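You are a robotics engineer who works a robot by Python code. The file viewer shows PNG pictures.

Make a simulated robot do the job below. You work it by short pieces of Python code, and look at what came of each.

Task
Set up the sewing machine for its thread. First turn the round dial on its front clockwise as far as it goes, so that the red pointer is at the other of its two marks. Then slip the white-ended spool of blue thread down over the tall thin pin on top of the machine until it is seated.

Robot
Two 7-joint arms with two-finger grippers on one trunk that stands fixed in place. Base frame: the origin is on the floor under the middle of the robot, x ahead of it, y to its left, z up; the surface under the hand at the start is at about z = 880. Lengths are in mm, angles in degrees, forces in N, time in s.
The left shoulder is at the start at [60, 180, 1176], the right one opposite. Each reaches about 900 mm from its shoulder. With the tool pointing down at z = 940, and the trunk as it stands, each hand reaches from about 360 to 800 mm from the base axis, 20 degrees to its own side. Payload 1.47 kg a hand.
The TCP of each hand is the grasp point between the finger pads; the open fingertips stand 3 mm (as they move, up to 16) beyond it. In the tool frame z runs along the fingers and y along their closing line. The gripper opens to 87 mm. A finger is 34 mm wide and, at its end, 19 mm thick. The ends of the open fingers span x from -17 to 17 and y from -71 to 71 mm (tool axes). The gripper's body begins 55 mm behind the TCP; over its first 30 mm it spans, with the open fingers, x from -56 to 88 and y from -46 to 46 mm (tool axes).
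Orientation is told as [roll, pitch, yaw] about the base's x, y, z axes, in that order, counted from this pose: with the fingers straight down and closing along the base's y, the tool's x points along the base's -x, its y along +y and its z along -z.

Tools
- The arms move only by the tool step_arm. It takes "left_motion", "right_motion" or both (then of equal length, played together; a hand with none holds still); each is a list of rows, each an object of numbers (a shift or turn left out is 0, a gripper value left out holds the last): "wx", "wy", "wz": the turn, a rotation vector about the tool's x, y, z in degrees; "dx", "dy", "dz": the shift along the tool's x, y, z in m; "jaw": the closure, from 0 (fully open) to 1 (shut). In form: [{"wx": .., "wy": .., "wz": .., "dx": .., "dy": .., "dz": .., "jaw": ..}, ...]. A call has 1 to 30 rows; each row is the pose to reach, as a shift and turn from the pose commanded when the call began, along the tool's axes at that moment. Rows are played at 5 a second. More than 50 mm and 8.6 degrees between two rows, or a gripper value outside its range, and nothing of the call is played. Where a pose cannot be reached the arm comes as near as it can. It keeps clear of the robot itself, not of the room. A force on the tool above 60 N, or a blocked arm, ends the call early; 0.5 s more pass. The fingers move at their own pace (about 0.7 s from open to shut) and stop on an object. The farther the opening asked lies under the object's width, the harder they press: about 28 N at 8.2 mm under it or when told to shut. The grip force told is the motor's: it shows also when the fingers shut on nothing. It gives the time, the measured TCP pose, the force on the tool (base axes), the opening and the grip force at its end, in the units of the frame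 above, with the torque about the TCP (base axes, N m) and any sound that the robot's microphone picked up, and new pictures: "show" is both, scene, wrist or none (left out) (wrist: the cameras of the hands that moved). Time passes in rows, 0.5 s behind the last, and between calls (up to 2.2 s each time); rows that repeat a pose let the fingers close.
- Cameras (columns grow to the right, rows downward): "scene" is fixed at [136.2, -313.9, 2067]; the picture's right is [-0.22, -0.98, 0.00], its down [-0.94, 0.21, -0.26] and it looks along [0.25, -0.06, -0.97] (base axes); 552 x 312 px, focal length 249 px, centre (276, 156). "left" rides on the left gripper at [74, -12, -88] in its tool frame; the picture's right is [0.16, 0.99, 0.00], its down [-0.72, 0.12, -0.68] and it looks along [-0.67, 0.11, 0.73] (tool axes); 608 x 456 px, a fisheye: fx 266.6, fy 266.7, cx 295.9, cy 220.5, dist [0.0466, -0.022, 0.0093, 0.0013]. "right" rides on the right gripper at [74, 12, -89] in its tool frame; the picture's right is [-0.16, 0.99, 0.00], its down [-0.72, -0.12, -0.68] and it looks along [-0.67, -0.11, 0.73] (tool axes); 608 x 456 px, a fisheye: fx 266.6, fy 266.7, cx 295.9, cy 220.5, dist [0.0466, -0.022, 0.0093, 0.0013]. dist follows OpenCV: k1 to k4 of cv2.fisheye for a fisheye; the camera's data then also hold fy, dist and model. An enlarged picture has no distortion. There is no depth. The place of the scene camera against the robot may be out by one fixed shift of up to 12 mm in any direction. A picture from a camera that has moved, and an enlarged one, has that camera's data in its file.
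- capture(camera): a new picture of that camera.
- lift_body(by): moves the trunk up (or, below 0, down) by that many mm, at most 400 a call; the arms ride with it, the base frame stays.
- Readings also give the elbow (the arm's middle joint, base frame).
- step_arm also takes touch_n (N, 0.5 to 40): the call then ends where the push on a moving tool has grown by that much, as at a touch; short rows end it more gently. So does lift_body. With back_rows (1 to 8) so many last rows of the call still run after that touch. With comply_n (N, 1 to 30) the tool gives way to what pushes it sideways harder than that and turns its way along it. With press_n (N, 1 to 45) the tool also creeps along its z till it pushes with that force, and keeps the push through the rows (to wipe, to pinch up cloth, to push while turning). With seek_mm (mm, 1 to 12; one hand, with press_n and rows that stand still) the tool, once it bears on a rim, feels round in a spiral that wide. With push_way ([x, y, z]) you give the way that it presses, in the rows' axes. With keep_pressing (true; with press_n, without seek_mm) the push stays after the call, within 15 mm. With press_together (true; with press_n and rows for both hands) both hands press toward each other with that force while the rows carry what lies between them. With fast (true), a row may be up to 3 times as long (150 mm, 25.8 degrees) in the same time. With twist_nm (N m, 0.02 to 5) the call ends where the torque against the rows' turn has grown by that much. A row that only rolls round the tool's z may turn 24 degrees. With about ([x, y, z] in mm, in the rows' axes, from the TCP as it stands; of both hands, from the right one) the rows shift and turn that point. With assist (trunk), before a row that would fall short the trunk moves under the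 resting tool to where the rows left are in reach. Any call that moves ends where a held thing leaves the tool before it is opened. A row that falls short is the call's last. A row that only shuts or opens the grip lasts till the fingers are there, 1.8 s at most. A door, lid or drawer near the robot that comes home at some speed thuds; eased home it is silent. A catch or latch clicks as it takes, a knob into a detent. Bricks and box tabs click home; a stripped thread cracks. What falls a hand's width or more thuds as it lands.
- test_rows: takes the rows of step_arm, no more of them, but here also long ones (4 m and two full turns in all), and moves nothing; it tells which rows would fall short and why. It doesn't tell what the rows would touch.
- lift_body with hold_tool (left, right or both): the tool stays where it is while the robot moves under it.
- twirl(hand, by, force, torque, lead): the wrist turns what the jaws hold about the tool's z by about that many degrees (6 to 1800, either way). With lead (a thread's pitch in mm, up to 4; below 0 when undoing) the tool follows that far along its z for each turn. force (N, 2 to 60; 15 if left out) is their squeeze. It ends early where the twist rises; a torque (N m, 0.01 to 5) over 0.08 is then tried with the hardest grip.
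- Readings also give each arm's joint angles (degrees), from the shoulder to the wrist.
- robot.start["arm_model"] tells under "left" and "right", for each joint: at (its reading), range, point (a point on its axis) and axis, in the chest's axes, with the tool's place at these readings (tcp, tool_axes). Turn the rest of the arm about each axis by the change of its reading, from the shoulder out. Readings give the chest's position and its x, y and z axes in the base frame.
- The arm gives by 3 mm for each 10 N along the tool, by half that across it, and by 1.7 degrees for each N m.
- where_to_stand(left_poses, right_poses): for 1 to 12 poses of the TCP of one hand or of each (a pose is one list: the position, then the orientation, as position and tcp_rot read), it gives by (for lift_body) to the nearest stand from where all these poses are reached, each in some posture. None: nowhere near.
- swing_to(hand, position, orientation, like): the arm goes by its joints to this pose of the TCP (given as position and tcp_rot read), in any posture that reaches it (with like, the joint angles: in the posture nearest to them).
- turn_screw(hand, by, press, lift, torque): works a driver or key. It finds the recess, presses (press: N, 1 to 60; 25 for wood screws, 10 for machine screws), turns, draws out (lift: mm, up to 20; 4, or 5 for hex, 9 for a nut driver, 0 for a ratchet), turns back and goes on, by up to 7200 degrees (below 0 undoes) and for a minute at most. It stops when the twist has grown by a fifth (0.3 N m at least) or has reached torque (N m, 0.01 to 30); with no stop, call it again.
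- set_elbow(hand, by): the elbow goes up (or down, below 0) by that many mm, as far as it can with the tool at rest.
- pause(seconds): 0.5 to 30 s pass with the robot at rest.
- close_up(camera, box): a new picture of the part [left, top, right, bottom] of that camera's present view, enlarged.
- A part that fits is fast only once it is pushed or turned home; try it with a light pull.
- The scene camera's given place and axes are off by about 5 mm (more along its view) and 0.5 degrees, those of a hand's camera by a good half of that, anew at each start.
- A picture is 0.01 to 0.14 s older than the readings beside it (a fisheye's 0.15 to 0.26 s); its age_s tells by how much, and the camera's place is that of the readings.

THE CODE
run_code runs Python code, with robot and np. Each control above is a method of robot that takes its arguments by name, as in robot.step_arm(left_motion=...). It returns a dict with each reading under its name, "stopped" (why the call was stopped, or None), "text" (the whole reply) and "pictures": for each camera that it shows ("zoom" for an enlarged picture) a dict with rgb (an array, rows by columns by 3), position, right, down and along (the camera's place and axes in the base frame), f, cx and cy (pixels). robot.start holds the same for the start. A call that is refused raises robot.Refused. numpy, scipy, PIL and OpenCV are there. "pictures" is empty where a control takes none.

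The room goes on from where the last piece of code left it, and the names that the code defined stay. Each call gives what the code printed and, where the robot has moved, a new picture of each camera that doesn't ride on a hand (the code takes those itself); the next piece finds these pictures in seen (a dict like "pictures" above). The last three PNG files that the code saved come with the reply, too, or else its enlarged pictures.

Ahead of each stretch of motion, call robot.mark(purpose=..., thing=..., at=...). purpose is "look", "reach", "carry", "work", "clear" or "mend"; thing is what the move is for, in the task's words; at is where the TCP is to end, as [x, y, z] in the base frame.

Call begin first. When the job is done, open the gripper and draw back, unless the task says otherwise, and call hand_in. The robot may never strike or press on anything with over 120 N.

Request:
begin()

```text
The code runs in /workdir/runs/start0.
clock: 0.0
left_position: [464.6, -6.2, 1361.1]
left_tcp_rot: [0.0, 0.1, -0.1]
left_contact_force: [0.6, -1.4, -0.5]
left_torque: [-0.03, 0.01, -0.02]
left_finger_gap: 86.9
left_grasp_force: 0.0
left_joint angles: [-35.5, 21.8, 2.1, 80.1, -16.6, 90.6, 39.1]
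left_elbow: [198.6, 197.4, 1512.3]
right_position: [300.5, -354.5, 1458.3]
right_tcp_rot: [0.0, 0.0, 0.0]
right_contact_force: [0.3, 0.5, -0.2]
right_torque: [-0.04, 0.0, 0.01]
right_finger_gap: 86.6
right_grasp_force: 0.0
right_joint angles: [30.1, -17.5, 18.8, 86.9, -14.6, 105.0, -16.3]
right_elbow: [0.8, -258.7, 1525.5]
trunk travel left (down, up): [-175.0, 55.0]
chest position: [30.6, -0.4, 1175.6]
chest axes: [[1.0, -0.0002, 0.0], [0.0002, 1.0, 0.0], [0.0, 0.0, 1.0]]
at 0 s; pictures: scene
```

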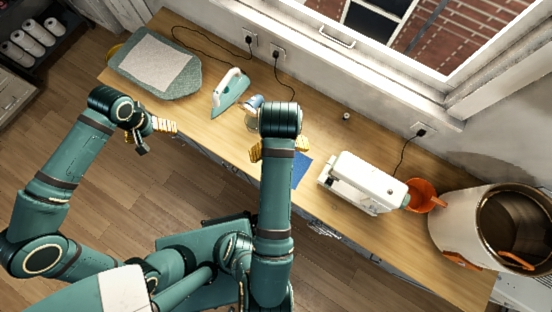

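```python
from PIL import Image
print(robot.start.keys())
print(robot.start['arm_model'])
def save(p,name):
    Image.fromarray(np.asarray(p['rgb']).astype(np.uint8)).save(name)
z=robot.close_up(camera='scene',box=[300,100,440,240]); print(z['text'])
zs1=z['pictures']['zoom']; save(zs1,'a.png')
r=robot.capture(camera='right'); pr0=r['pictures']['right']; save(pr0,'b.png')
r=robot.capture(camera='left'); pl0=r['pictures']['left']; save(pl0,'c.png')
print({k:v for k,v in pr0.items() if k!='rgb'})
print({k:v for k,v in zs1.items() if k!='rgb'})
```

```text
dict_keys(['stopped', 'text', 'clock', 'left_position', 'left_tcp_rot', 'left_contact_force', 'left_torque', 'left_finger_gap', 'left_grasp_force', 'left_joint angles', 'left_elbow', 'right_position', 'right_tcp_rot', 'right_contact_force', 'right_torque', 'right_finger_gap', 'right_grasp_force', 'right_joint angles', 'right_elbow', 'trunk travel left (down, up)', 'chest position', 'chest axes', 'pictures', 'arm_model'])
{'left': {'at': [-35.45, 21.82, 2.1, 80.11, -16.57, 90.6, 39.13], 'range': [[-129.0, 129.0], [-84.0, 118.0], [-147.0, 147.0], [2.0, 147.0], [-164.0, 164.0], [-115.0, 115.0], [-172.0, 172.0]], 'point': [[30.0, 122.9, -155.6], [30.0, 179.7, 0.0], [63.1, 192.3, 103.3], [167.8, 197.0, 338.6], [257.6, 137.7, 375.7], [434.8, -6.5, 378.1], [434.8, -6.5, 308.1]], 'axis': [[0.0, 0.3429, 0.9394], [0.5801, 0.7652, -0.2793], [-0.3028, -0.1158, -0.946], [0.6074, 0.7415, -0.2852], [-0.7756, 0.6312, -0.0106], [0.6312, 0.7756, 0.0], [-0.0001, 0.0001, 1.0]], 'slides': [False, False, False, False, False, False, False], 'tcp': [434.8, -6.5, 185.7], 'tool_axes': [[-1.0, 0.0002, -0.0001], [0.0002, 1.0, -0.0001], [0.0001, -0.0001, -1.0]]}, 'right': {'at': [30.08, -17.48, 18.79, 86.88, -14.58, 105.01, -16.28], 'range': [[-129.0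, 129.0], [-84.0, 118.0], [-147.0, 147.0], [2.0, 147.0], [-164.0, 164.0], [-115.0, 115.0], [-172.0, 172.0]], 'point': [[30.0, -122.9, -155.6], [30.0, -179.7, 0.0], [1.6, -200.0, 103.5], [-29.2, -257.1, 352.7], [58.8, -292.6, 415.6], [270.7, -354.4, 474.7], [270.7, -354.4, 404.7]], 'axis': [[0.0, 0.3429, -0.9394], [0.5013, 0.8128, 0.2967], [-0.2599, -0.1857, 0.9476], [0.2087, 0.9474, 0.2428], [0.9273, -0.2706, 0.2587], [0.2802, 0.9599, -0.0004], [-0.0004, -0.0003, -1.0]], 'slides': [False, False, False, False, False, False, False], 'tcp': [270.6, -354.5, 282.3], 'tool_axes': [[-1.0, -0.0002, 0.0004], [-0.0002, 1.0, -0.0003], [-0.0004, -0.0003, -1.0]]}}
2.23 times; it has an f, cx and cy of its own
{'position': array([ 225.6, -343. , 1546.2]), 'right': array([0.1574, 0.9875, 0.    ]), 'down': array([ 0.7237, -0.1153,  0.6805]), 'along': array([ 0.672 , -0.107 , -0.7327]), 'f': 266.6, 'cx': 295.9, 'cy': 220.5, 'fy': 266.7, 'dist': array([ 0.0466, -0.022 ,  0.0093,  0.0013]), 'model': 'fisheye', 'age_s': 0.165}
{'position': array([ 136.2, -313.9, 2067. ]), 'right': array([-0.2162, -0.9764,  0.    ]), 'down': array([-0.9439,  0.209 , -0.2557]), 'along': array([ 0.2496, -0.0553, -0.9668]), 'f': 554.4, 'cx': 66.5, 'cy': 124.8, 'age_s': 0.045}
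at 0 s; pictures: a.png, b.png, c.png
```

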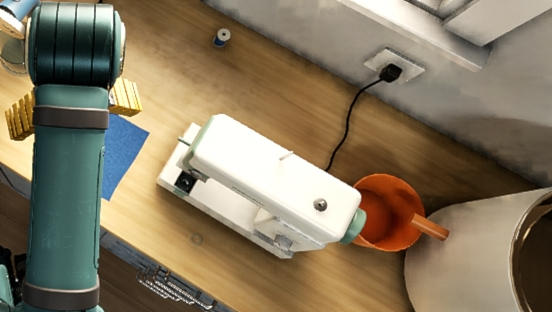

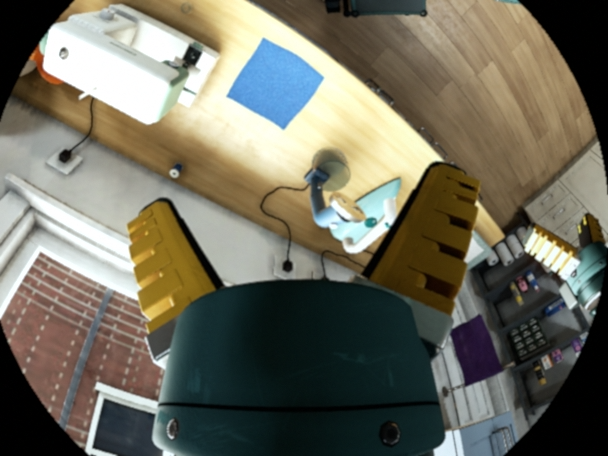

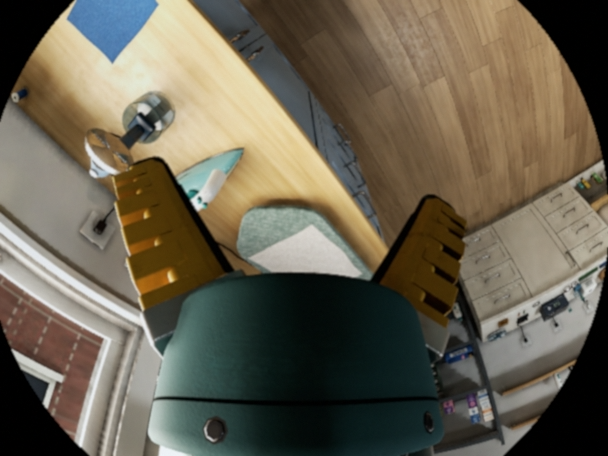

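```python
def cu(cam,box,name=None):
    z=robot.close_up(camera=cam,box=box); p=z['pictures']['zoom']
    print(z['text'], p['rgb'].shape,{k:(np.round(v,4) if not isinstance(v,str) else v) for k,v in p.items() if k!='rgb'})
    if name: save(p,name)
    return p
zs2=cu('scene',[315,145,415,225],'a.png')
zr1=cu('right',[30,0,230,150],'b.png')
zs3=cu('scene',[325,100,369,130],'c.png')
```

```text
3.90 times; it has an f, cx and cy of its own (312, 552, 3) {'position': array([ 136.2, -313.9, 2067. ]), 'right': array([-0.2162, -0.9764,  0.    ]), 'down': array([-0.9439,  0.209 , -0.2557]), 'along': array([ 0.2496, -0.0553, -0.9668]), 'f': np.float64(970.3), 'cx': np.float64(-71.1), 'cy': np.float64(42.9), 'age_s': np.float64(0.045)}
1.21 times; it has an f, cx and cy of its own (608, 608, 3) {'position': array([ 225.6, -343. , 1546.2]), 'right': array([0.1574, 0.9875, 0.    ]), 'down': array([ 0.7237, -0.1153,  0.6805]), 'along': array([ 0.672 , -0.107 , -0.7327]), 'f': np.float64(322.1), 'cx': np.float64(690.6), 'cy': np.float64(690.6), 'age_s': np.float64(0.165)}
10.40 times; it has an f, cx and cy of its own (312, 552, 3) {'position': array([ 136.2, -313.9, 2067. ]), 'right': array([-0.2162, -0.9764,  0.    ]), 'down': array([-0.9439,  0.209 , -0.2557]), 'along': array([ 0.2496, -0.0553, -0.9668]), 'f': np.float64(2587.4), 'cx': np.float64(-462.4), 'cy': np.float64(582.4), 'age_s': np.float64(0.045)}
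at 0 s; pictures: a.png, b.png, c.png
```

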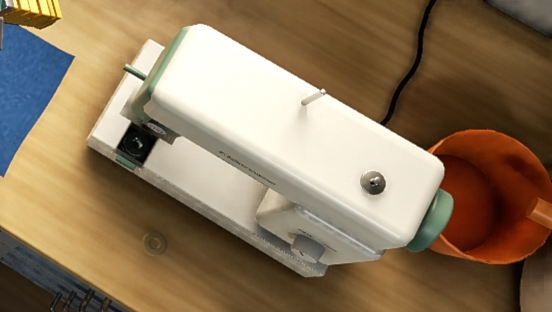

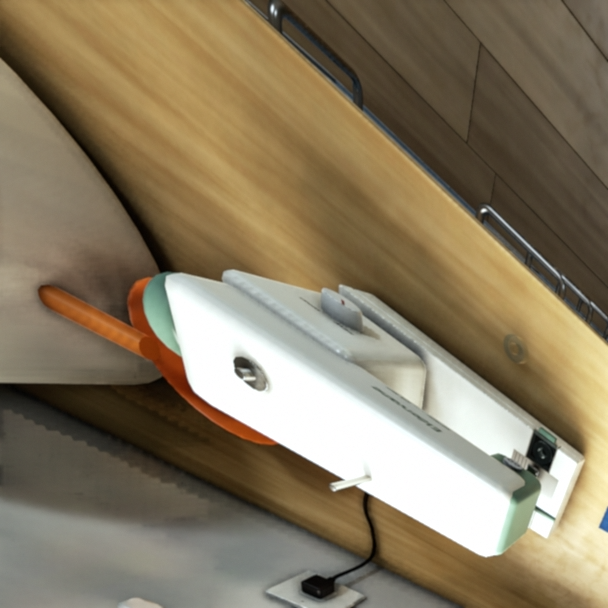

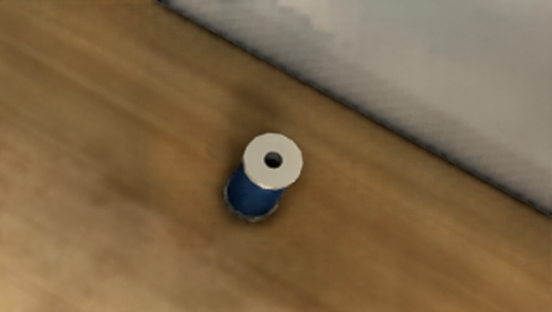

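```python
import cv2
def ray(p,u,v):
    if p.get('model')=='fisheye':
        K=np.array([[p['f'],0,p['cx']],[0,p['fy'],p['cy']],[0,0,1.]])
        x,y=cv2.fisheye.undistortPoints(np.array([[[u,v]]],float),K,np.array(p['dist'],float))[0,0]
    else:
        x=(u-p['cx'])/p['f']; y=(v-p['cy'])/p['f']
    d=np.array(p['along'])+x*np.array(p['right'])+y*np.array(p['down'])
    return np.array(p['position'],float), d/np.linalg.norm(d)
def proj(p,P):
    q=np.array(P,float)-np.array(p['position'])
    c=np.array([q@np.array(p['right']),q@np.array(p['down']),q@np.array(p['along'])])
    if p.get('model')=='fisheye':
        r=np.hypot(c[0],c[1]); th=np.arctan2(r,c[2]); k=p['dist']
        td=th*(1+k[0]*th**2+k[1]*th**4+k[2]*th**6+k[3]*th**8)
        return np.array([p['cx']+p['f']*td*c[0]/r,p['cy']+p['fy']*td*c[1]/r])
    return np.array([p['cx']+p['f']*c[0]/c[2],p['cy']+p['f']*c[1]/c[2]])
def atz(p,u,v,z):
    o,d=ray(p,u,v); return o+d*(z-o[2])/d[2]
def tri(*obs):
    A=np.zeros((3,3));b=np.zeros(3);rs=[ray(*o) for o in obs]
    for o,d in rs:
        M=np.eye(3)-np.outer(d,d);A+=M;b+=M@o
    P=np.linalg.solve(A,b)
    return P.round(1),[round(float(np.linalg.norm(np.cross(P-o,d))),1) for o,d in rs]
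def big(p,name,s=2):
    im=Image.fromarray(np.asarray(p['rgb']).astype(np.uint8)); im.resize((im.width*s,im.height*s),Image.BICUBIC).save(name)
print('pin top',tri((zs2,323,92),(zr1,333,486)))
print('pin base',tri((zs2,304,103),(zr1,368,479)))
print('winder',tri((zs2,376,181),(zr1,241,371)))
print('pointer',tri((zs2,301,253),(zr1,343,302)))
print('spool top',tri((zs3,273,160),(pr0,174,173)))
print('spool base',atz(zs3,251,194,880))
zs4=cu('scene',[355,190,395,220]); big(zs4,'a.png')
zr2=cu('right',[80,0,130,40]); big(zr2,'b.png')
zs5=cu('scene',[355,152,395,182]); big(zs5,'c.png')
```

```text
pin top (array([ 240.4, -725. , 1153.2]), [2.2, 2.2])
pin base (array([ 240.8, -724.7, 1105.1]), [0.7, 0.7])
winder (array([ 147.8, -762.2, 1117.7]), [3.5, 3.5])
pointer (array([  93.7, -719.4,  983.7]), [3.2, 3.2])
spool top (array([ 576.5, -784.3,  879.7]), [1.2, 1.2])
spool base [ 560.25986554 -768.90935909  880.        ]
10.40 times; it has an f, cx and cy of its own (312, 552, 3) {'position': array([ 136.2, -313.9, 2067. ]), 'right': array([-0.2162, -0.9764,  0.    ]), 'down': array([-0.9439,  0.209 , -0.2557]), 'along': array([ 0.2496, -0.0553, -0.9668]), 'f': np.float64(2587.4), 'cx': np.float64(-753.6), 'cy': np.float64(-353.6), 'age_s': np.float64(0.045)}
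4.07 times; it has an f, cx and cy of its own (608, 608, 3) {'position': array([ 225.6, -343. , 1546.2]), 'right': array([0.1574, 0.9875, 0.    ]), 'down': array([ 0.7237, -0.1153,  0.6805]), 'along': array([ 0.672 , -0.107 , -0.7327]), 'f': np.float64(1084.1), 'cx': np.float64(1521.1), 'cy': np.float64(1576.9), 'age_s': np.float64(0.165)}
10.40 times; it has an f, cx and cy of its own (312, 552, 3) {'position': array([ 136.2, -313.9, 2067. ]), 'right': array([-0.2162, -0.9764,  0.    ]), 'down': array([-0.9439,  0.209 , -0.2557]), 'along': array([ 0.2496, -0.0553, -0.9668]), 'f': np.float64(2587.4), 'cx': np.float64(-753.6), 'cy': np.float64(41.6), 'age_s': np.float64(0.045)}
at 0 s; pictures: a.png, b.png, c.png
```

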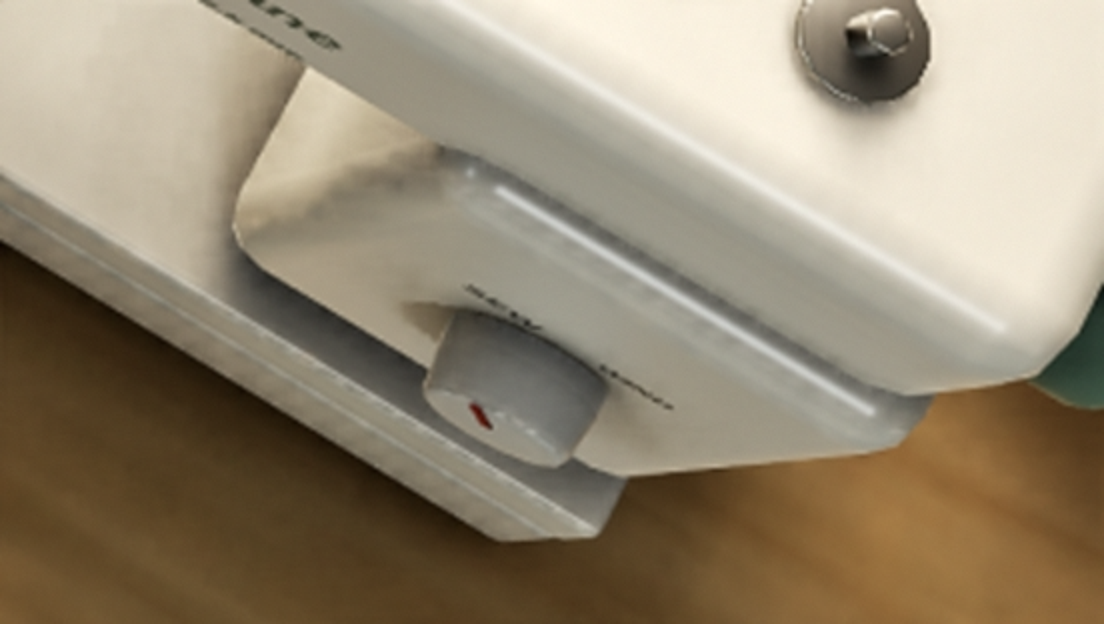

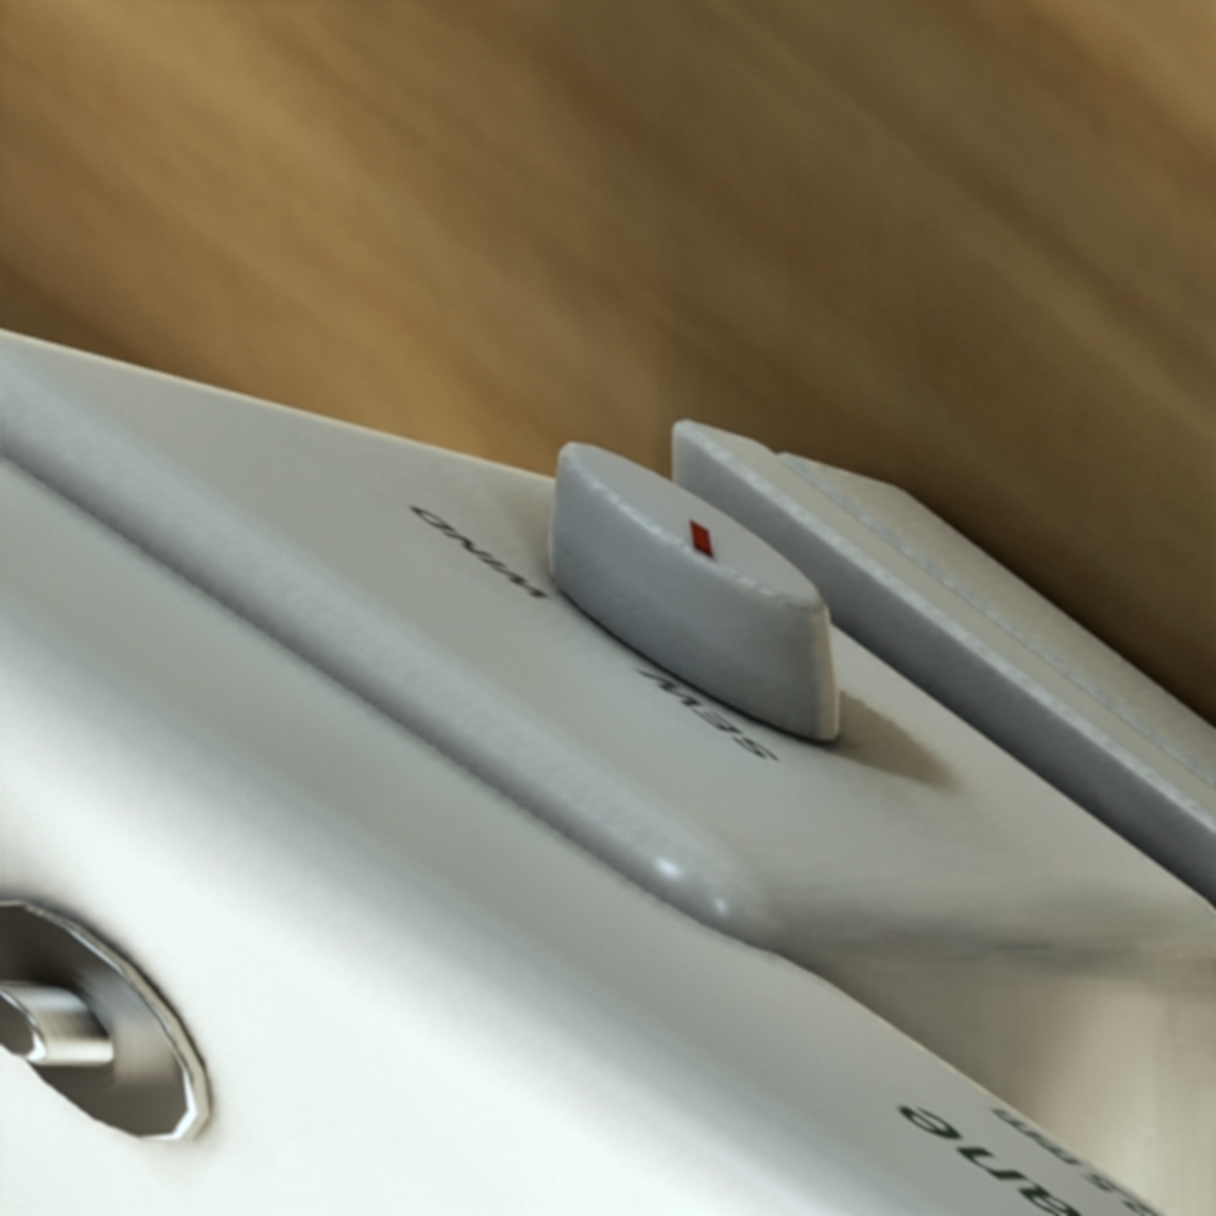

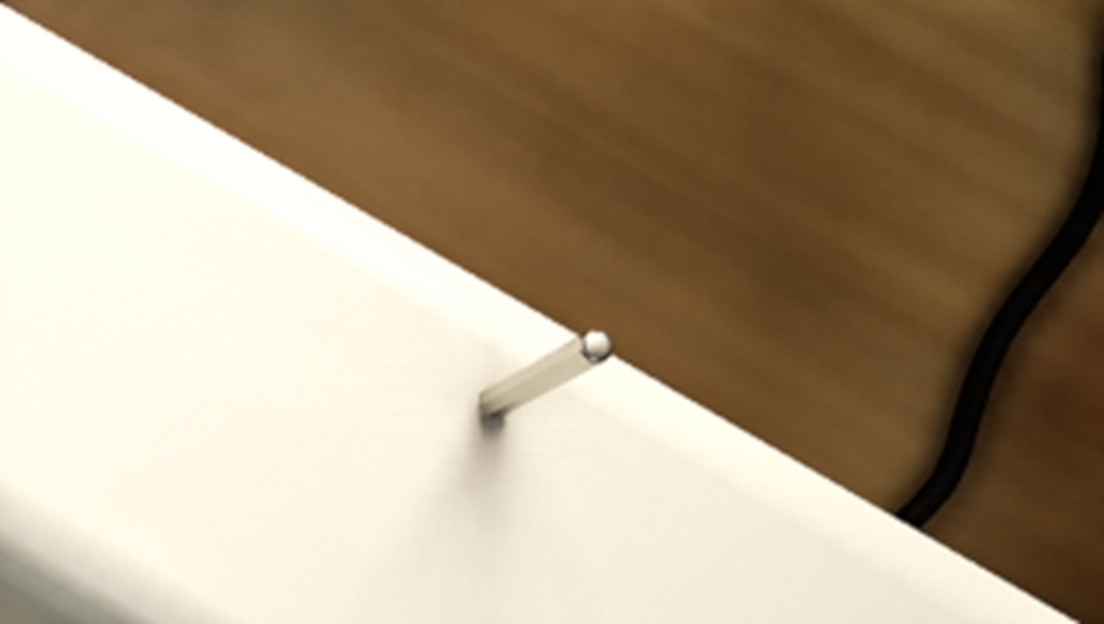

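```python
zl1=cu('left',[0,75,45,120]); big(zl1,'a.png',1)
zr3=cu('right',[155,150,195,190]); big(zr3,'b.png',1)
sc=robot.start['pictures']['scene']; big(sc,'c.png',3)
for nm,p,pts,z in [('top back edge',zs5,[(0,2),(539,311)],1110),('base front edge',zs2,[(88,142),(303,276)],900),('counter edge',sc,[(98,78),(440,305)],880),('counter edge z',zs2,[(0,229),(130,311)],880),('wall',zs3,[(160,0),(552,217)],880),('counter edge R',zr1,[(245,0),(608,345)],880)]:
    a,b=[atz(p,*q,z) for q in pts]; d=b-a
    print(nm,a.round(),b.round(),np.degrees(np.arctan2(d[1],d[0])).round(1))
```

```text
1.43 times; it has an f, cx and cy of its own (608, 608, 3) {'position': array([ 390.2,  -18.5, 1450.1]), 'right': array([-0.159 ,  0.9873, -0.0011]), 'down': array([0.723 , 0.1172, 0.6808]), 'along': array([ 0.6723,  0.1075, -0.7325]), 'f': np.float64(382.4), 'cx': np.float64(820.0), 'cy': np.float64(820.0), 'age_s': np.float64(0.222)}
8.51 times; it has an f, cx and cy of its own (608, 608, 3) {'position': array([ 225.6, -343. , 1546.2]), 'right': array([0.1574, 0.9875, 0.    ]), 'down': array([ 0.7237, -0.1153,  0.6805]), 'along': array([ 0.672 , -0.107 , -0.7327]), 'f': np.float64(2268.1), 'cx': np.float64(1422.6), 'cy': np.float64(774.4), 'age_s': np.float64(0.165)}
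top back edge [ 336. -655. 1110.] [ 178. -816. 1110.] -134.4
base front edge [ 275. -542.  900.] [  68. -747.  900.] -135.3
counter edge [1074.  460.  880.] [-349. -922.  880.] -135.8
counter edge z [ 198. -415.  880.] [  72. -543.  880.] -134.6
wall [ 672. -754.  880.] [ 516. -910.  880.] -134.8
counter edge R [-108. -716.  880.] [ 160. -451.  880.] 44.7
at 0 s; pictures: a.png, b.png, c.png
```

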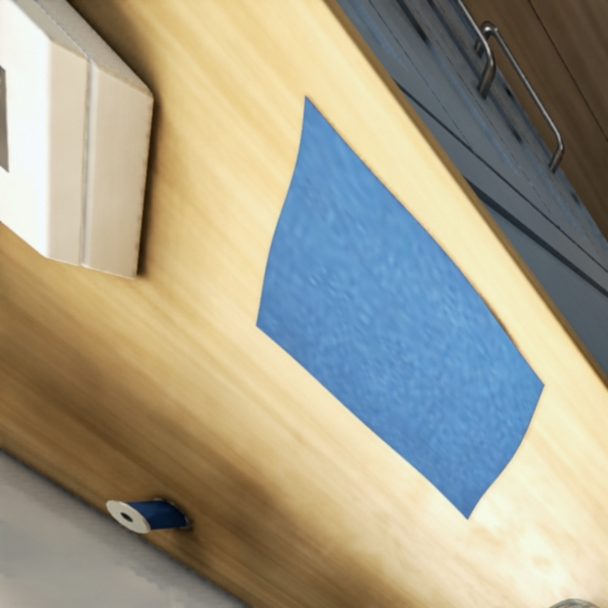

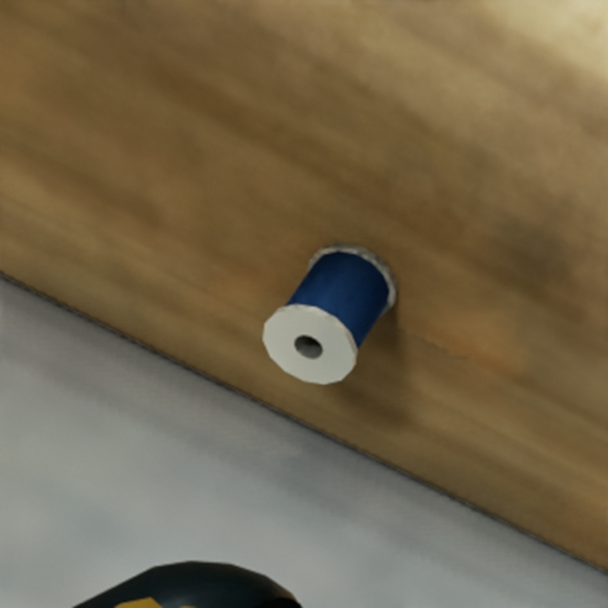

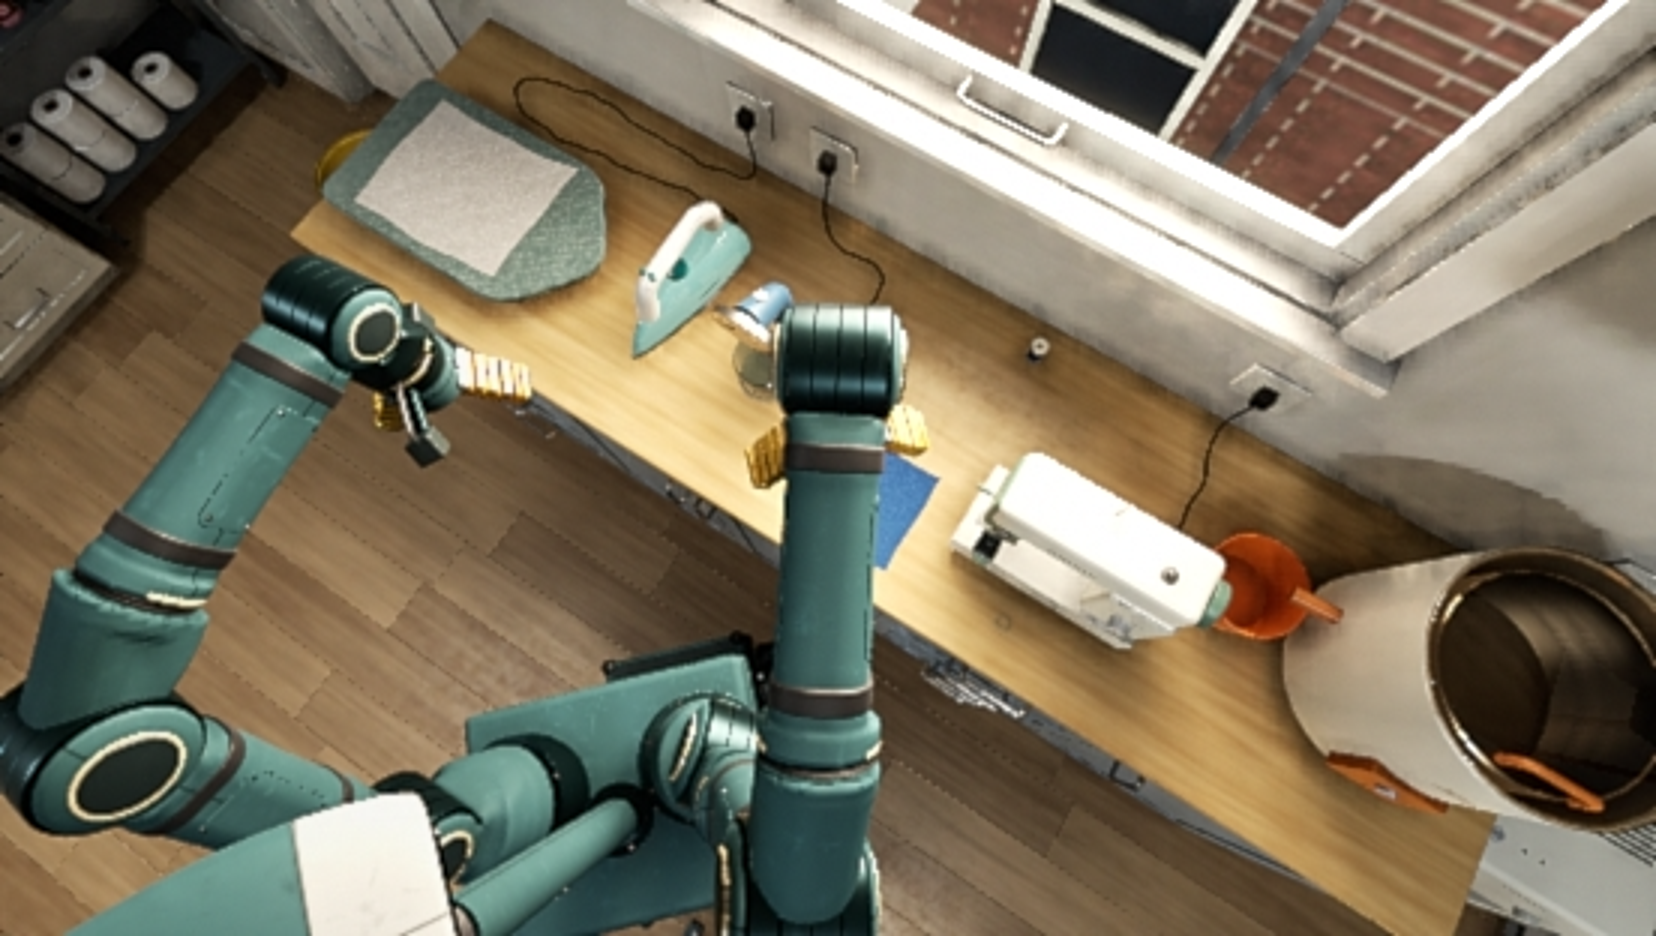

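```python
print('spool top',tri((zs3,273,160),(zr3,308.5,346),(zl1,127,516.5)), tri((zr3,308.5,346),(zl1,127,516.5)), tri((zs3,273,160),(zr3,308.5,346)))
print('spool bot',tri((zs3,251,194),(zr3,352,283),(zl1,172,514)), tri((zr3,352,283),(zl1,172,514)))
print('cloth1',tri((zl1,257,325),(pr0,227,95),(zs2,75,57)),tri((zl1,257,325),(pr0,227,95)))
print('cloth2',tri((zl1,306,96),(pr0,264,38)))
print('cloth3',tri((zl1,544,384),(pr0,324,78)))
print('cloth4',tri((zl1,469,519),(pr0,285,130)))
print('pointer',tri((zs4,481/2,415/2),(zr2,701/2,538/2)))
print('WIND D',tri((zs4,671/2,408/2),(zr2,413/2,509/2)))
print('SEW S',tri((zs4,464/2,286/2),(zr2,775/2,759/2)))
print('pin top',tri((zs5,596/2,345/2),(zr1,333,486)))
print('winder top',tri((zs4,888/2,31/2),(zr2,8/2,1025/2)))
zl2=cu('left',[0,0,100,110]); big(zl2,'a.png',1)
zr4=cu('right',[65,75,105,115]); big(zr4,'b.png',1)
```

```text
spool top (array([ 558.4, -765.3,  916.3]), [5.4, 5.4, 5.6]) (array([ 551.7, -751. ,  927.6]), [2.6, 2.6]) (array([ 575.4, -781.8,  884.9]), [2.1, 2.1])
spool bot (array([ 558.6, -765. ,  877. ]), [5.1, 5.5, 5.0]) (array([ 552.3, -750.9,  889. ]), [2.4, 2.4])
cloth1 (array([ 382.9, -551.6,  876.7]), [3.2, 6.4, 7.0]) (array([ 380.4, -541.5,  887.6]), [0.5, 0.5])
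cloth2 (array([ 259. , -420.1,  889.6]), [3.2, 3.2])
cloth3 (array([ 378.9, -298. ,  882.8]), [3.1, 3.1])
cloth4 (array([ 502.7, -415.8,  886.6]), [1.9, 1.9])
pointer (array([  93.2, -720.7,  981.9]), [3.1, 3.1])
WIND D (array([  87.1, -752.6,  998.7]), [2.8, 2.8])
SEW S (array([ 119.2, -721.1,  994.3]), [2.7, 2.7])
pin top (array([ 240.4, -725.5, 1152.7]), [2.2, 2.2])
winder top (array([ 148.4, -764.5, 1118.2]), [2.1, 2.1])
1.41 times; it has an f, cx and cy of its own (608, 608, 3) {'position': array([ 390.2,  -18.5, 1450.1]), 'right': array([-0.159 ,  0.9873, -0.0011]), 'down': array([0.723 , 0.1172, 0.6808]), 'along': array([ 0.6723,  0.1075, -0.7325]), 'f': np.float64(376.6), 'cx': np.float64(807.5), 'cy': np.float64(807.5), 'age_s': np.float64(0.222)}
5.89 times; it has an f, cx and cy of its own (608, 608, 3) {'position': array([ 225.6, -343. , 1546.2]), 'right': array([0.1574, 0.9875, 0.    ]), 'down': array([ 0.7237, -0.1153,  0.6805]), 'along': array([ 0.672 , -0.107 , -0.7327]), 'f': np.float64(1569.4), 'cx': np.float64(2020.6), 'cy': np.float64(1330.7), 'age_s': np.float64(0.165)}
at 0 s; pictures: a.png, b.png
```

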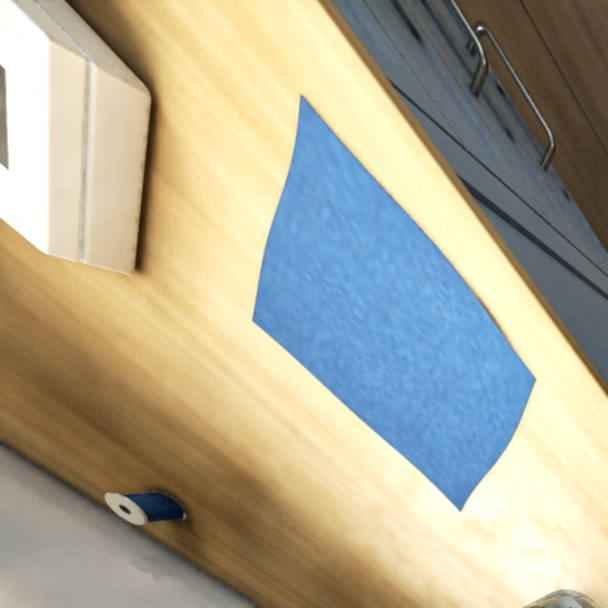

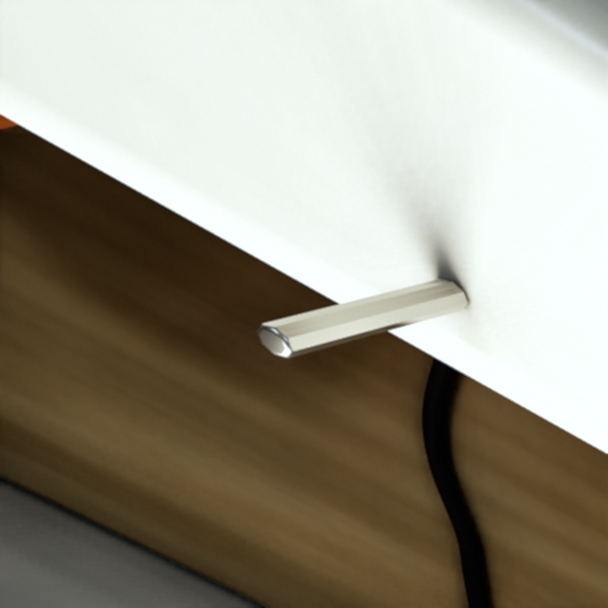

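```python
from scipy.spatial.transform import Rotation as Rot, Slerp
from scipy.optimize import least_squares
R0=np.diag([-1.,1,-1])
def rpy2R(r): return Rot.from_euler('xyz',r,degrees=True).as_matrix()@R0
def R2rpy(R): return Rot.from_matrix(R@R0.T).as_euler('xyz',degrees=True)
M=robot.start['arm_model']['right']; chest=np.array(robot.start['chest position'])
def fk(q,ch=None):
    ch=chest if ch is None else ch
    R=np.eye(3);t=np.zeros(3);pts=[]
    for i in range(7):
        p=np.array(M['point'][i]);ax=np.array(M['axis'][i]);ax=ax/np.linalg.norm(ax)
        pts.append(R@p+t+ch)
        Ri=Rot.from_rotvec(ax*np.radians(q[i]-M['at'][i])).as_matrix()
        t=t+R@(p-Ri@p);R=R@Ri
    return R@np.array(M['tcp'])+t+ch, R@np.array(M['tool_axes']).T, np.array(pts)
lo,hi=np.array(M['range']).T
def ik(P,R,q0,w=0.02):
    def f(q):
        p,r,_=fk(q); return np.r_[p-P,200*Rot.from_matrix(r@R.T).as_rotvec(),w*(q-q0)]
    s=least_squares(f,np.clip(q0,lo+3,hi-3),bounds=(lo+2,hi-2)); return s.x,np.linalg.norm(s.fun[:6])
UP=np.array([0,0,1.])
def toolR(head,down,roll=0):
    h=np.array([np.cos(np.radians(head)),np.sin(np.radians(head)),0]);d=np.radians(down)
    z=h*np.cos(d)-UP*np.sin(d);x=h*np.sin(d)+UP*np.cos(d)
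    return np.c_[x,np.cross(z,x),z]@Rot.from_euler('z',roll,degrees=True).as_matrix()
n=np.array([1,-1,0])/2**.5; a=np.array([1,1,0])/2**.5
qs=np.array(robot.start['right_joint angles'])
rng=np.random.default_rng(0)
D=np.array([92,-718,980.])
for nm,P,R in [('pre',D-90*n,toolR(-45,0,-30)),('dial0',D+10*n,toolR(-45,0,-30)),('dial1',D+10*n,toolR(-45,0,40)),('spool',np.array([558,-765,905.]),toolR(-48,40)),('pin',np.array([240,-725,1180.]),toolR(-60,40))]:
    print(nm,R2rpy(R).round(1))
    out=[]
    for k in range(14):
        q,e=ik(P,R,qs if k==0 else rng.uniform(lo,hi),0.002)
        if e<1: out.append(q)
    for q in sorted(out,key=lambda q:np.abs(q-qs).sum()): print('  ',q.round(),fk(q)[2][3].round())
```

```text
pre [  90.   60. -135.]
   [ -13.  -82. -107.  118.   77.   33.  -33.] [-284. -304. 1173.]
   [ -31.  -55. -136.  118.   97.   67.  -35.] [-194. -416. 1291.]
   [127.  45.  16. 118. -73. -88. 150.] [-101. -477. 1315.]
   [  99.   45.  -18.  118.  -60. -107.  158.] [   6. -521. 1298.]
   [ -13.  -82. -107.  118. -103.  -33.  147.] [-284. -304. 1173.]
dial0 [  90.   60. -135.]
   [ 87.  45. -19. 110. 131.  98. -15.] [  61. -525. 1297.]
   [109.  44.   9. 110. 121.  85. -24.] [ -25. -510. 1309.]
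   [ 80.  47. -28. 110. 136. 103. -11.] [  93. -527. 1286.]
   [127.  48.  32. 110. 113.  72. -31.] [-100. -486. 1296.]
   [127.  48.  32. 110. 113.  72. -31.] [-100. -486. 1296.]
   [127.  48.  32. 110. 113.  72. -31.] [-100. -486. 1296.]
   [ -27.  -82. -103.  110.   91.   29.  -43.] [-244. -381. 1147.]
   [-105.  -50.  145.  110.  140.  106.   -7.] [ 116. -528. 1275.]
   [115.  45.  16. 110. -62. -81. 153.] [ -49. -504. 1307.]
   [ 93.  44. -12. 110. -52. -95. 163.] [  40. -523. 1302.]
dial1 [-90.  50.  45.]
   [127.  48.  32. 110. 113.  72.  39.] [-100. -486. 1296.]
   [ 65.  57. -50. 110. 151. 113.  74.] [ 172. -523. 1238.]
   [  70.   53.  -43.  110.  -35. -110. -112.] [ 144. -527. 1258.]
   [ 104.   43.    2.  110.  -57.  -89. -132.] [  -4. -515. 1308.]
   [-105.  -50.  145.  110.  140.  106.   63.] [ 116. -528. 1275.]
   [  52.  116. -104.  110.   43. -104.  -38.] [ 236. -394.  936.]
   [ -27.  -82. -103.  110.  -89.  -29. -153.] [-244. -381. 1147.]
   [ -27.  -82. -103.  110.  -89.  -29. -153.] [-244. -381. 1147.]
   [-115.  -57.  130.  110.  -29. -113. -106.] [ 172. -523. 1238.]
   [ -51.  -50. -145.  110.  -68.  -70. -142.] [-111. -482. 1292.]
spool [  0.  50. 132.]
   [  59.   59.   15.   62. -127.   12.  -76.] [ 240. -494. 1229.]
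   [  48.   58.   -6.   62. -162.    6.  -26.] [ 276. -468. 1242.]
   [  48.   58.   -6.   62. -162.    6.  -26.] [ 276. -468. 1242.]
   [  36.   62.  -32.   62.  -50.  -11. -118.] [ 321. -430. 1239.]
   [ 61.  59.  20.  62.  55. -14.  97.] [ 231. -500. 1224.]
   [ 69.  63.  38.  62.  57. -21.  82.] [ 203. -516. 1200.]
   [ 22.  81. -79.  62. -51. -32. -73.] [ 381. -356. 1164.]
   [ 46.  58. -10.  62.   5.  -6. 170.] [ 283. -463. 1243.]
   [ 38.  60. -27.  62. 136.   9.  51.] [ 312. -438. 1241.]
   [  27.  106. -124.   62.  -31.  -50.  -42.] [ 364. -331. 1038.]
   [  35.  113. -145.   62.  -21.  -55.  -30.] [ 334. -343.  995.]
   [ 21.  86. -88.  62. 132.  36. 113.] [ 385. -345. 1140.]
pin [  0.  50. 120.]
   [  61.    1.  -12.  113.  -79.   -7. -114.] [  73. -341. 1504.]
   [ 88.   1.  15. 113. 101.   7.  65.] [  72. -342. 1504.]
   [ 72.   1.  -1. 113. 101.   7.  65.] [  72. -342. 1504.]
   [ 60.   1. -13. 113. 101.   7.  66.] [  73. -341. 1504.]
   [-23.  -9. -90. 113.  64.  -3.  97.] [  25. -357. 1494.]
   [ -31.   -2. -103.  113.  104.    5.   61.] [  61. -345. 1502.]
   [-37. -50. -71. 113.  74. -46.  59.] [-133. -444. 1340.]
   [-57. -82. -51. 113.  58. -82.  41.] [-112. -501. 1138.]
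   [-57. -82. -51. 113.  58. -82.  41.] [-112. -501. 1138.]
   [-57. -82. -51. 113.  58. -82.  41.] [-112. -501. 1138.]
   [ 108.   97.  145.  113.   44. -100.   26.] [ -31. -509. 1044.]
at 0 s; pictures: none, as the robot has not moved
```

```python
state=dict(robot.start)
def pose(): return np.array(state['right_position'],float), rpy2R(state['right_tcp_rot'])
cmdP,cmdR=pose()
def mkrows(poses,jaws=None):
    rows=[]
    for i,(P,R) in enumerate(poses):
        d=cmdR.T@(np.array(P)-cmdP)/1000; w=Rot.from_matrix(cmdR.T@R).as_rotvec(degrees=True)
        r=dict(dx=float(d[0]),dy=float(d[1]),dz=float(d[2]),wx=float(w[0]),wy=float(w[1]),wz=float(w[2]))
        if jaws is not None: r['jaw']=float(jaws[i] if np.ndim(jaws) else jaws)
        rows.append(r)
    return rows
def steps(poses):
    pp=[(cmdP,cmdR)]+list(poses)
    return max(np.linalg.norm(pp[i+1][0]-pp[i][0]) for i in range(len(poses))),max(np.degrees(Rot.from_matrix(pp[i][1].T@pp[i+1][1]).magnitude()) for i in range(len(poses)))
Ppre=np.array([92,-715,995.])-85*n; Rpre=toolR(-45,0,-25)
qpre,e=ik(Ppre,Rpre,np.array([110,43,0,118,115,90,-20.])); print(qpre.round(),e)
for s in np.linspace(0,1,11):
    P,R,pts=fk(qs+(qpre-qs)*s); print(round(s,1),P.round(),'n',round(P@n),'z',R[:,2].round(2),'x',R[:,0].round(2),'elbow',pts[3].round(),'wrist',pts[5].round())
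print(np.degrees(Rot.from_matrix(cmdR.T@Rpre).magnitude()))
```

```text
[113.  41.  -0. 120. 113.  97. -21.] 0.0008533806250755581
0.0 [ 301. -355. 1458.] n 464 z [-0. -0. -1.] x [-1. -0.  0.] elbow [ 1.000e+00 -2.570e+02  1.528e+03] wrist [ 301. -355. 1650.]
0.1 [ 323. -362. 1400.] n 484 z [-0.08  0.28 -0.96] x [-0.99  0.07  0.11] elbow [  37. -274. 1528.] wrist [ 339. -417. 1584.]
0.2 [ 336. -374. 1350.] n 502 z [-0.08  0.56 -0.83] x [-0.97  0.15  0.2 ] elbow [  67. -299. 1522.] wrist [ 352. -480. 1509.]
0.3 [ 345. -392. 1307.] n 521 z [ 0.02  0.77 -0.64] x [-0.92  0.26  0.28] elbow [  89. -329. 1509.] wrist [ 340. -540. 1429.]
0.4 [ 348. -420. 1270.] n 543 z [ 0.22  0.88 -0.41] x [-0.85  0.38  0.37] elbow [ 100. -362. 1491.] wrist [ 305. -590. 1349.]
0.5 [ 343. -460. 1234.] n 567 z [ 0.47  0.86 -0.19] x [-0.73  0.5   0.47] elbow [ 101. -396. 1468.] wrist [ 252. -625. 1271.]
0.6 [ 323. -510. 1195.] n 589 z [ 0.72  0.69 -0.01] x [-0.56  0.6   0.57] elbow [  90. -429. 1442.] wrist [ 184. -643. 1198.]
0.7 [ 285. -564. 1152.] n 600 z [0.91 0.39 0.1 ] x [-0.35  0.64  0.68] elbow [  69. -457. 1414.] wrist [ 109. -640. 1133.]
0.8 [ 222. -614. 1103.] n 591 z [0.99 0.02 0.14] x [-0.12  0.61  0.78] elbow [  38. -479. 1385.] wrist [  32. -617. 1077.]
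0.9 [ 136. -648. 1050.] n 555 z [ 0.92 -0.37  0.1 ] x [0.11 0.5  0.86] elbow [-1.000e+00 -4.930e+02  1.356e+03] wrist [ -41. -576. 1031.]
1.0 [  32. -655.  995.] n 486 z [ 0.71 -0.71 -0.  ] x [0.3  0.3  0.91] elbow [ -45. -496. 1327.] wrist [-104. -519.  995.]
165.89395573943364
at 0 s; pictures: none, as the robot has not moved
```

```python
def ease(N):
    t=np.arange(1,N+1)/N
    v=np.minimum(1,np.minimum((np.arange(N)+.7)/3,(N-np.arange(N)-.3)/3)); return np.cumsum(v)/v.sum()
def bez(pts,s):
    p=[np.array(x,float) for x in pts]
    while len(p)>1: p=[p[i]*(1-s)+p[i+1]*s for i in range(len(p)-1)]
    return p[0]
def path(pts,R1,N,Rs=None,P0=None):
    sl=Slerp([0,1],Rot.from_matrix([cmdR if Rs is None else Rs,R1]))
    return [(bez([cmdP if P0 is None else P0]+list(pts),s),sl(min(s,1)).as_matrix()) for s in ease(N)]
def follow(poses,q,every=2):
    for i,(P,R) in enumerate(poses):
        q,e=ik(P,R,q,0.05); pts=fk(q)[2]
        if i%every==0 or i==len(poses)-1: print(i,P.round(),'n',round(P@n),'z',R[:,2].round(2),'x',R[:,0].round(2),q.round(),round(e,1),'el',pts[3].round(),'wr',pts[5].round(),round(pts[5]@n))
    return q
p1=path([Ppre],Rpre,24); print(steps(p1)); follow(p1,qs)
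print(robot.test_rows(right_motion=mkrows(p1,0.2))['text'])
```

```text
(np.float64(28.692987224822076), np.float64(7.75205400651561))
0 [ 298. -358. 1453.] n 463 z [-0.01 -0.02 -1.  ] x [-1.   -0.02  0.01] [ 30. -18.  18.  88. -16. 105. -18.] 0.0 el [-1.000e+00 -2.560e+02  1.528e+03] wr [ 300. -354. 1646.] 463
2 [ 279. -378. 1421.] n 465 z [-0.08 -0.14 -0.99] x [-0.98 -0.15  0.1 ] [ 29. -20.  16.  96. -23. 101. -27.] 0.0 el [ -16. -250. 1526.] wr [ 295. -351. 1611.] 457
4 [ 254. -406. 1378.] n 467 z [-0.15 -0.32 -0.94] x [-0.92 -0.31  0.25] [ 28. -24.  13. 108. -34.  93. -37.] 0.0 el [ -37. -241. 1523.] wr [ 282. -346. 1559.] 444
6 [ 229. -435. 1335.] n 469 z [-0.17 -0.49 -0.86] x [-0.81 -0.42  0.4 ] [ 27. -28.   9. 120. -46.  83. -44.] 0.0 el [ -58. -232. 1518.] wr [ 261. -341. 1500.] 426
8 [ 204. -463. 1292.] n 471 z [-0.15 -0.65 -0.75] x [-0.67 -0.49  0.56] [ 28. -31.   5. 133. -61.  72. -48.] 0.0 el [ -76. -223. 1513.] wr [ 233. -338. 1436.] 404
10 [ 179. -491. 1248.] n 473 z [-0.09 -0.78 -0.62] x [-0.51 -0.5   0.7 ] [ 30. -33.  -1. 145. -81.  60. -46.] 0.0 el [ -84. -215. 1510.] wr [ 196. -341. 1368.] 380
12 [ 154. -519. 1205.] n 475 z [ 0.01 -0.87 -0.49] x [-0.33 -0.46  0.82] [ 35. -28. -10. 145. -97.  49. -49.] 39.8 el [ -58. -224. 1519.] wr [ 176. -384. 1335.] 396
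14 [ 129. -547. 1162.] n 478 z [ 0.13 -0.93 -0.35] x [-0.16 -0.37  0.92] [  34.  -23.  -30.  145. -134.   35.  -39.] 68.3 el [ -46. -254. 1518.] wr [ 123. -433. 1286.] 393
16 [ 103. -575. 1118.] n 480 z [ 0.28 -0.93 -0.23] x [ 0.01 -0.23  0.97] [ -12.  -80.  -73.  145. -162.   45.  -92.] 61.5 el [-281. -307. 1210.] wr [  18. -460. 1173.] 338
18 [  78. -603. 1075.] n 482 z [ 0.43 -0.89 -0.12] x [ 0.14 -0.06  0.99] [  -6.  -82.  -77.  145. -162.   35. -107.] 47.0 el [-292. -272. 1205.] wr [ -12. -453. 1154.] 312
20 [  53. -631. 1032.] n 484 z [ 0.59 -0.81 -0.04] x [0.25 0.13 0.96] [  -5.  -82.  -85.  132. -162.    7. -127.] 62.5 el [-294. -265. 1202.] wr [ -74. -504. 1110.] 304
22 [  35. -652. 1000.] n 485 z [ 0.69 -0.72 -0.  ] x [0.29 0.28 0.92] [ -10.  -82.  -98.  116. -133.  -24. -170.] 41.6 el [-289. -288. 1185.] wr [-128. -542. 1030.] 293
23 [  32. -655.  995.] n 486 z [ 0.71 -0.71  0.  ] x [0.3  0.3  0.91] [ -11.  -82.  -99.  115. -135.  -25. -170.] 39.9 el [-288. -293. 1183.] wr [-131. -547. 1024.] 294
right hand would fall short: row 12, 13, 14, 15, 16, 17, 18, 19, 20, 21, 22, 23, 24 (row 12: joint 4 at its end (1 is at the shoulder); short by 17.0 mm and 5.0 degrees; another posture of the arm reaches the last pose; with assist the robot looks for a place from which the rows are in reach)
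at 0 s; pictures: scene
```

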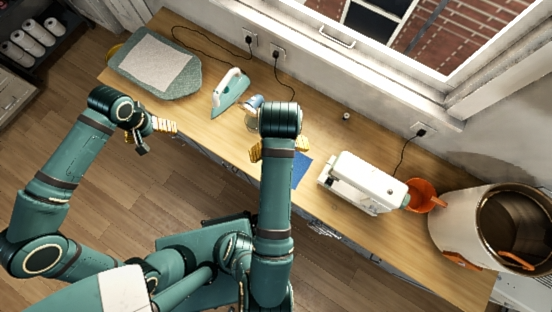

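```python
def boxdist(P,lo_,hi_):
    c=np.stack([P@a,P@n,P[...,2]],-1); d=np.maximum(np.maximum(lo_-c,c-hi_),0); return np.linalg.norm(d,axis=-1)
mlo,mhi=np.array([-520,577,870]),np.array([-180,740,1130])
HP=np.array([[0,60,10],[0,-60,10],[105,12,-89],[0,0,-100],[0,0,-192]],float)
ss=np.linspace(0,1,17)
def jp(x,s): return bez([qs,qs+(qpre-qs)/3+x[:7],qs+2*(qpre-qs)/3+x[7:],qpre],s)
def cost(x):
    Q=np.array([jp(x,s) for s in ss]);F=[fk(q) for q in Q];r=[]
    for i in range(len(F)-1):
        r+=list(F[i+1][0]-F[i][0])+list(200*Rot.from_matrix(F[i][1].T@F[i+1][1]).as_rotvec())+list(1.5*(Q[i+1]-Q[i]))
    for s,(P,R,pts),q in zip(ss,F,Q):
        m=np.array([1,1,1,1.3,1.4])*min(120,75+300*(1-s))
        r+=list(3*np.maximum(0,m-boxdist(P+HP@R.T,mlo,mhi)))
        r+=list(5*np.maximum(0,q-(hi-10)))+list(5*np.maximum(0,lo+10-q))
    return np.array(r)
sol=least_squares(cost,np.zeros(14),max_nfev=40)
for s in np.linspace(0,1,11):
    q=jp(sol.x,s);P,R,pts=fk(q); print(round(s,1),q.round(),P.round(),'n',round(P@n),'z',R[:,2].round(2),'elbow',pts[3].round(),'wrist',pts[5].round(),boxdist(P+HP@R.T,mlo,mhi).round())
def resample(dense,N,mm_per_deg=5.):
    L=[0]
    for i in range(len(dense)-1):
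        L.append(L[-1]+np.linalg.norm([np.linalg.norm(dense[i+1][0]-dense[i][0]),mm_per_deg*np.degrees(Rot.from_matrix(dense[i][1].T@dense[i+1][1]).magnitude())],4)+1e-9)
    L=np.array(L)/L[-1];sl=Slerp(L,Rot.from_matrix([d[1] for d in dense]));PP=np.array([d[0] for d in dense])
    return [(np.array([np.interp(s,L,PP[:,k]) for k in range(3)]),sl(min(s,1)).as_matrix()) for s in ease(N)]
p1=resample([fk(jp(sol.x,s))[:2] for s in np.linspace(0,1,100)],30,12); print(steps(p1))
try: print(robot.test_rows(right_motion=mkrows(p1,0.2))['text'])
except Exception as e: print(e)
```

```text
0.0 [ 30. -18.  19.  87. -15. 105. -16.] [ 301. -355. 1458.] n 464 z [-0. -0. -1.] elbow [ 1.000e+00 -2.570e+02  1.528e+03] wrist [ 301. -355. 1650.] [399. 341. 467. 465. 551.]
0.1 [ 45. -23.  10.  95.   3.  98. -23.] [ 267. -387. 1418.] n 463 z [ 0.12  0.23 -0.97] elbow [ -13. -223. 1532.] wrist [ 244. -431. 1604.] [359. 281. 423. 405. 486.]
0.2 [ 59. -24.   3. 102.  17.  95. -29.] [ 238. -417. 1375.] n 463 z [ 0.28  0.39 -0.88] elbow [   3. -206. 1536.] wrist [ 184. -491. 1544.] [315. 230. 384. 349. 425.]
0.3 [ 72. -21.  -2. 109.  29.  95. -35.] [ 208. -445. 1329.] n 462 z [ 0.46  0.47 -0.75] elbow [  30. -216. 1538.] wrist [ 118. -536. 1474.] [267. 190. 350. 297. 362.]
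0.4 [ 84. -15.  -6. 115.  40.  96. -40.] [ 175. -470. 1284.] n 456 z [ 0.66  0.47 -0.59] elbow [  51. -251. 1534.] wrist [  48. -560. 1397.] [224. 165. 323. 252. 305.]
0.5 [ 95.  -6.  -9. 120.  50.  99. -43.] [ 140. -493. 1240.] n 447 z [ 0.83  0.37 -0.41] elbow [  55. -302. 1521.] wrist [ -20. -563. 1319.] [190. 156. 304. 222. 270.]
0.6 [104.   4. -10. 123.  59. 101. -44.] [ 105. -515. 1196.] n 439 z [ 0.95  0.18 -0.25] elbow [  40. -357. 1495.] wrist [ -78. -549. 1243.] [159. 159. 291. 213. 269.]
0.7 [110.  14.  -9. 125.  70. 103. -43.] [  73. -539. 1150.] n 432 z [ 0.99 -0.06 -0.11] elbow [  12. -406. 1459.] wrist [-118. -527. 1171.] [133. 161. 278. 221. 291.]
0.8 [114.  24.  -8. 125.  82. 104. -39.] [  45. -567. 1100.] n 433 z [ 0.95 -0.31 -0.02] elbow [ -20. -445. 1415.] wrist [-138. -508. 1105.] [117. 154. 259. 233. 315.]
0.9 [115.  34.  -4. 123.  96. 102. -32.] [  30. -604. 1046.] n 448 z [ 0.85 -0.53  0.01] elbow [ -42. -473. 1369.] wrist [-134. -502. 1045.] [109. 130. 229. 226. 316.]
1.0 [113.  41.  -0. 120. 113.  97. -21.] [  32. -655.  995.] n 486 z [ 0.71 -0.71 -0.  ] elbow [ -45. -496. 1327.] wrist [-104. -519.  995.] [ 81.  81. 180. 191. 283.]
(np.float64(27.58983496965278), np.float64(7.126664677506629))
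right hand would fall short: row 27, 28, 29, 30 (row 27: joint 6, 7 at its end (1 is at the shoulder); short by 3.0 mm and 32.0 degrees; another posture of the arm reaches the last pose; with assist the robot looks for a place from which the rows are in reach)
at 0 s; pictures: scene
```

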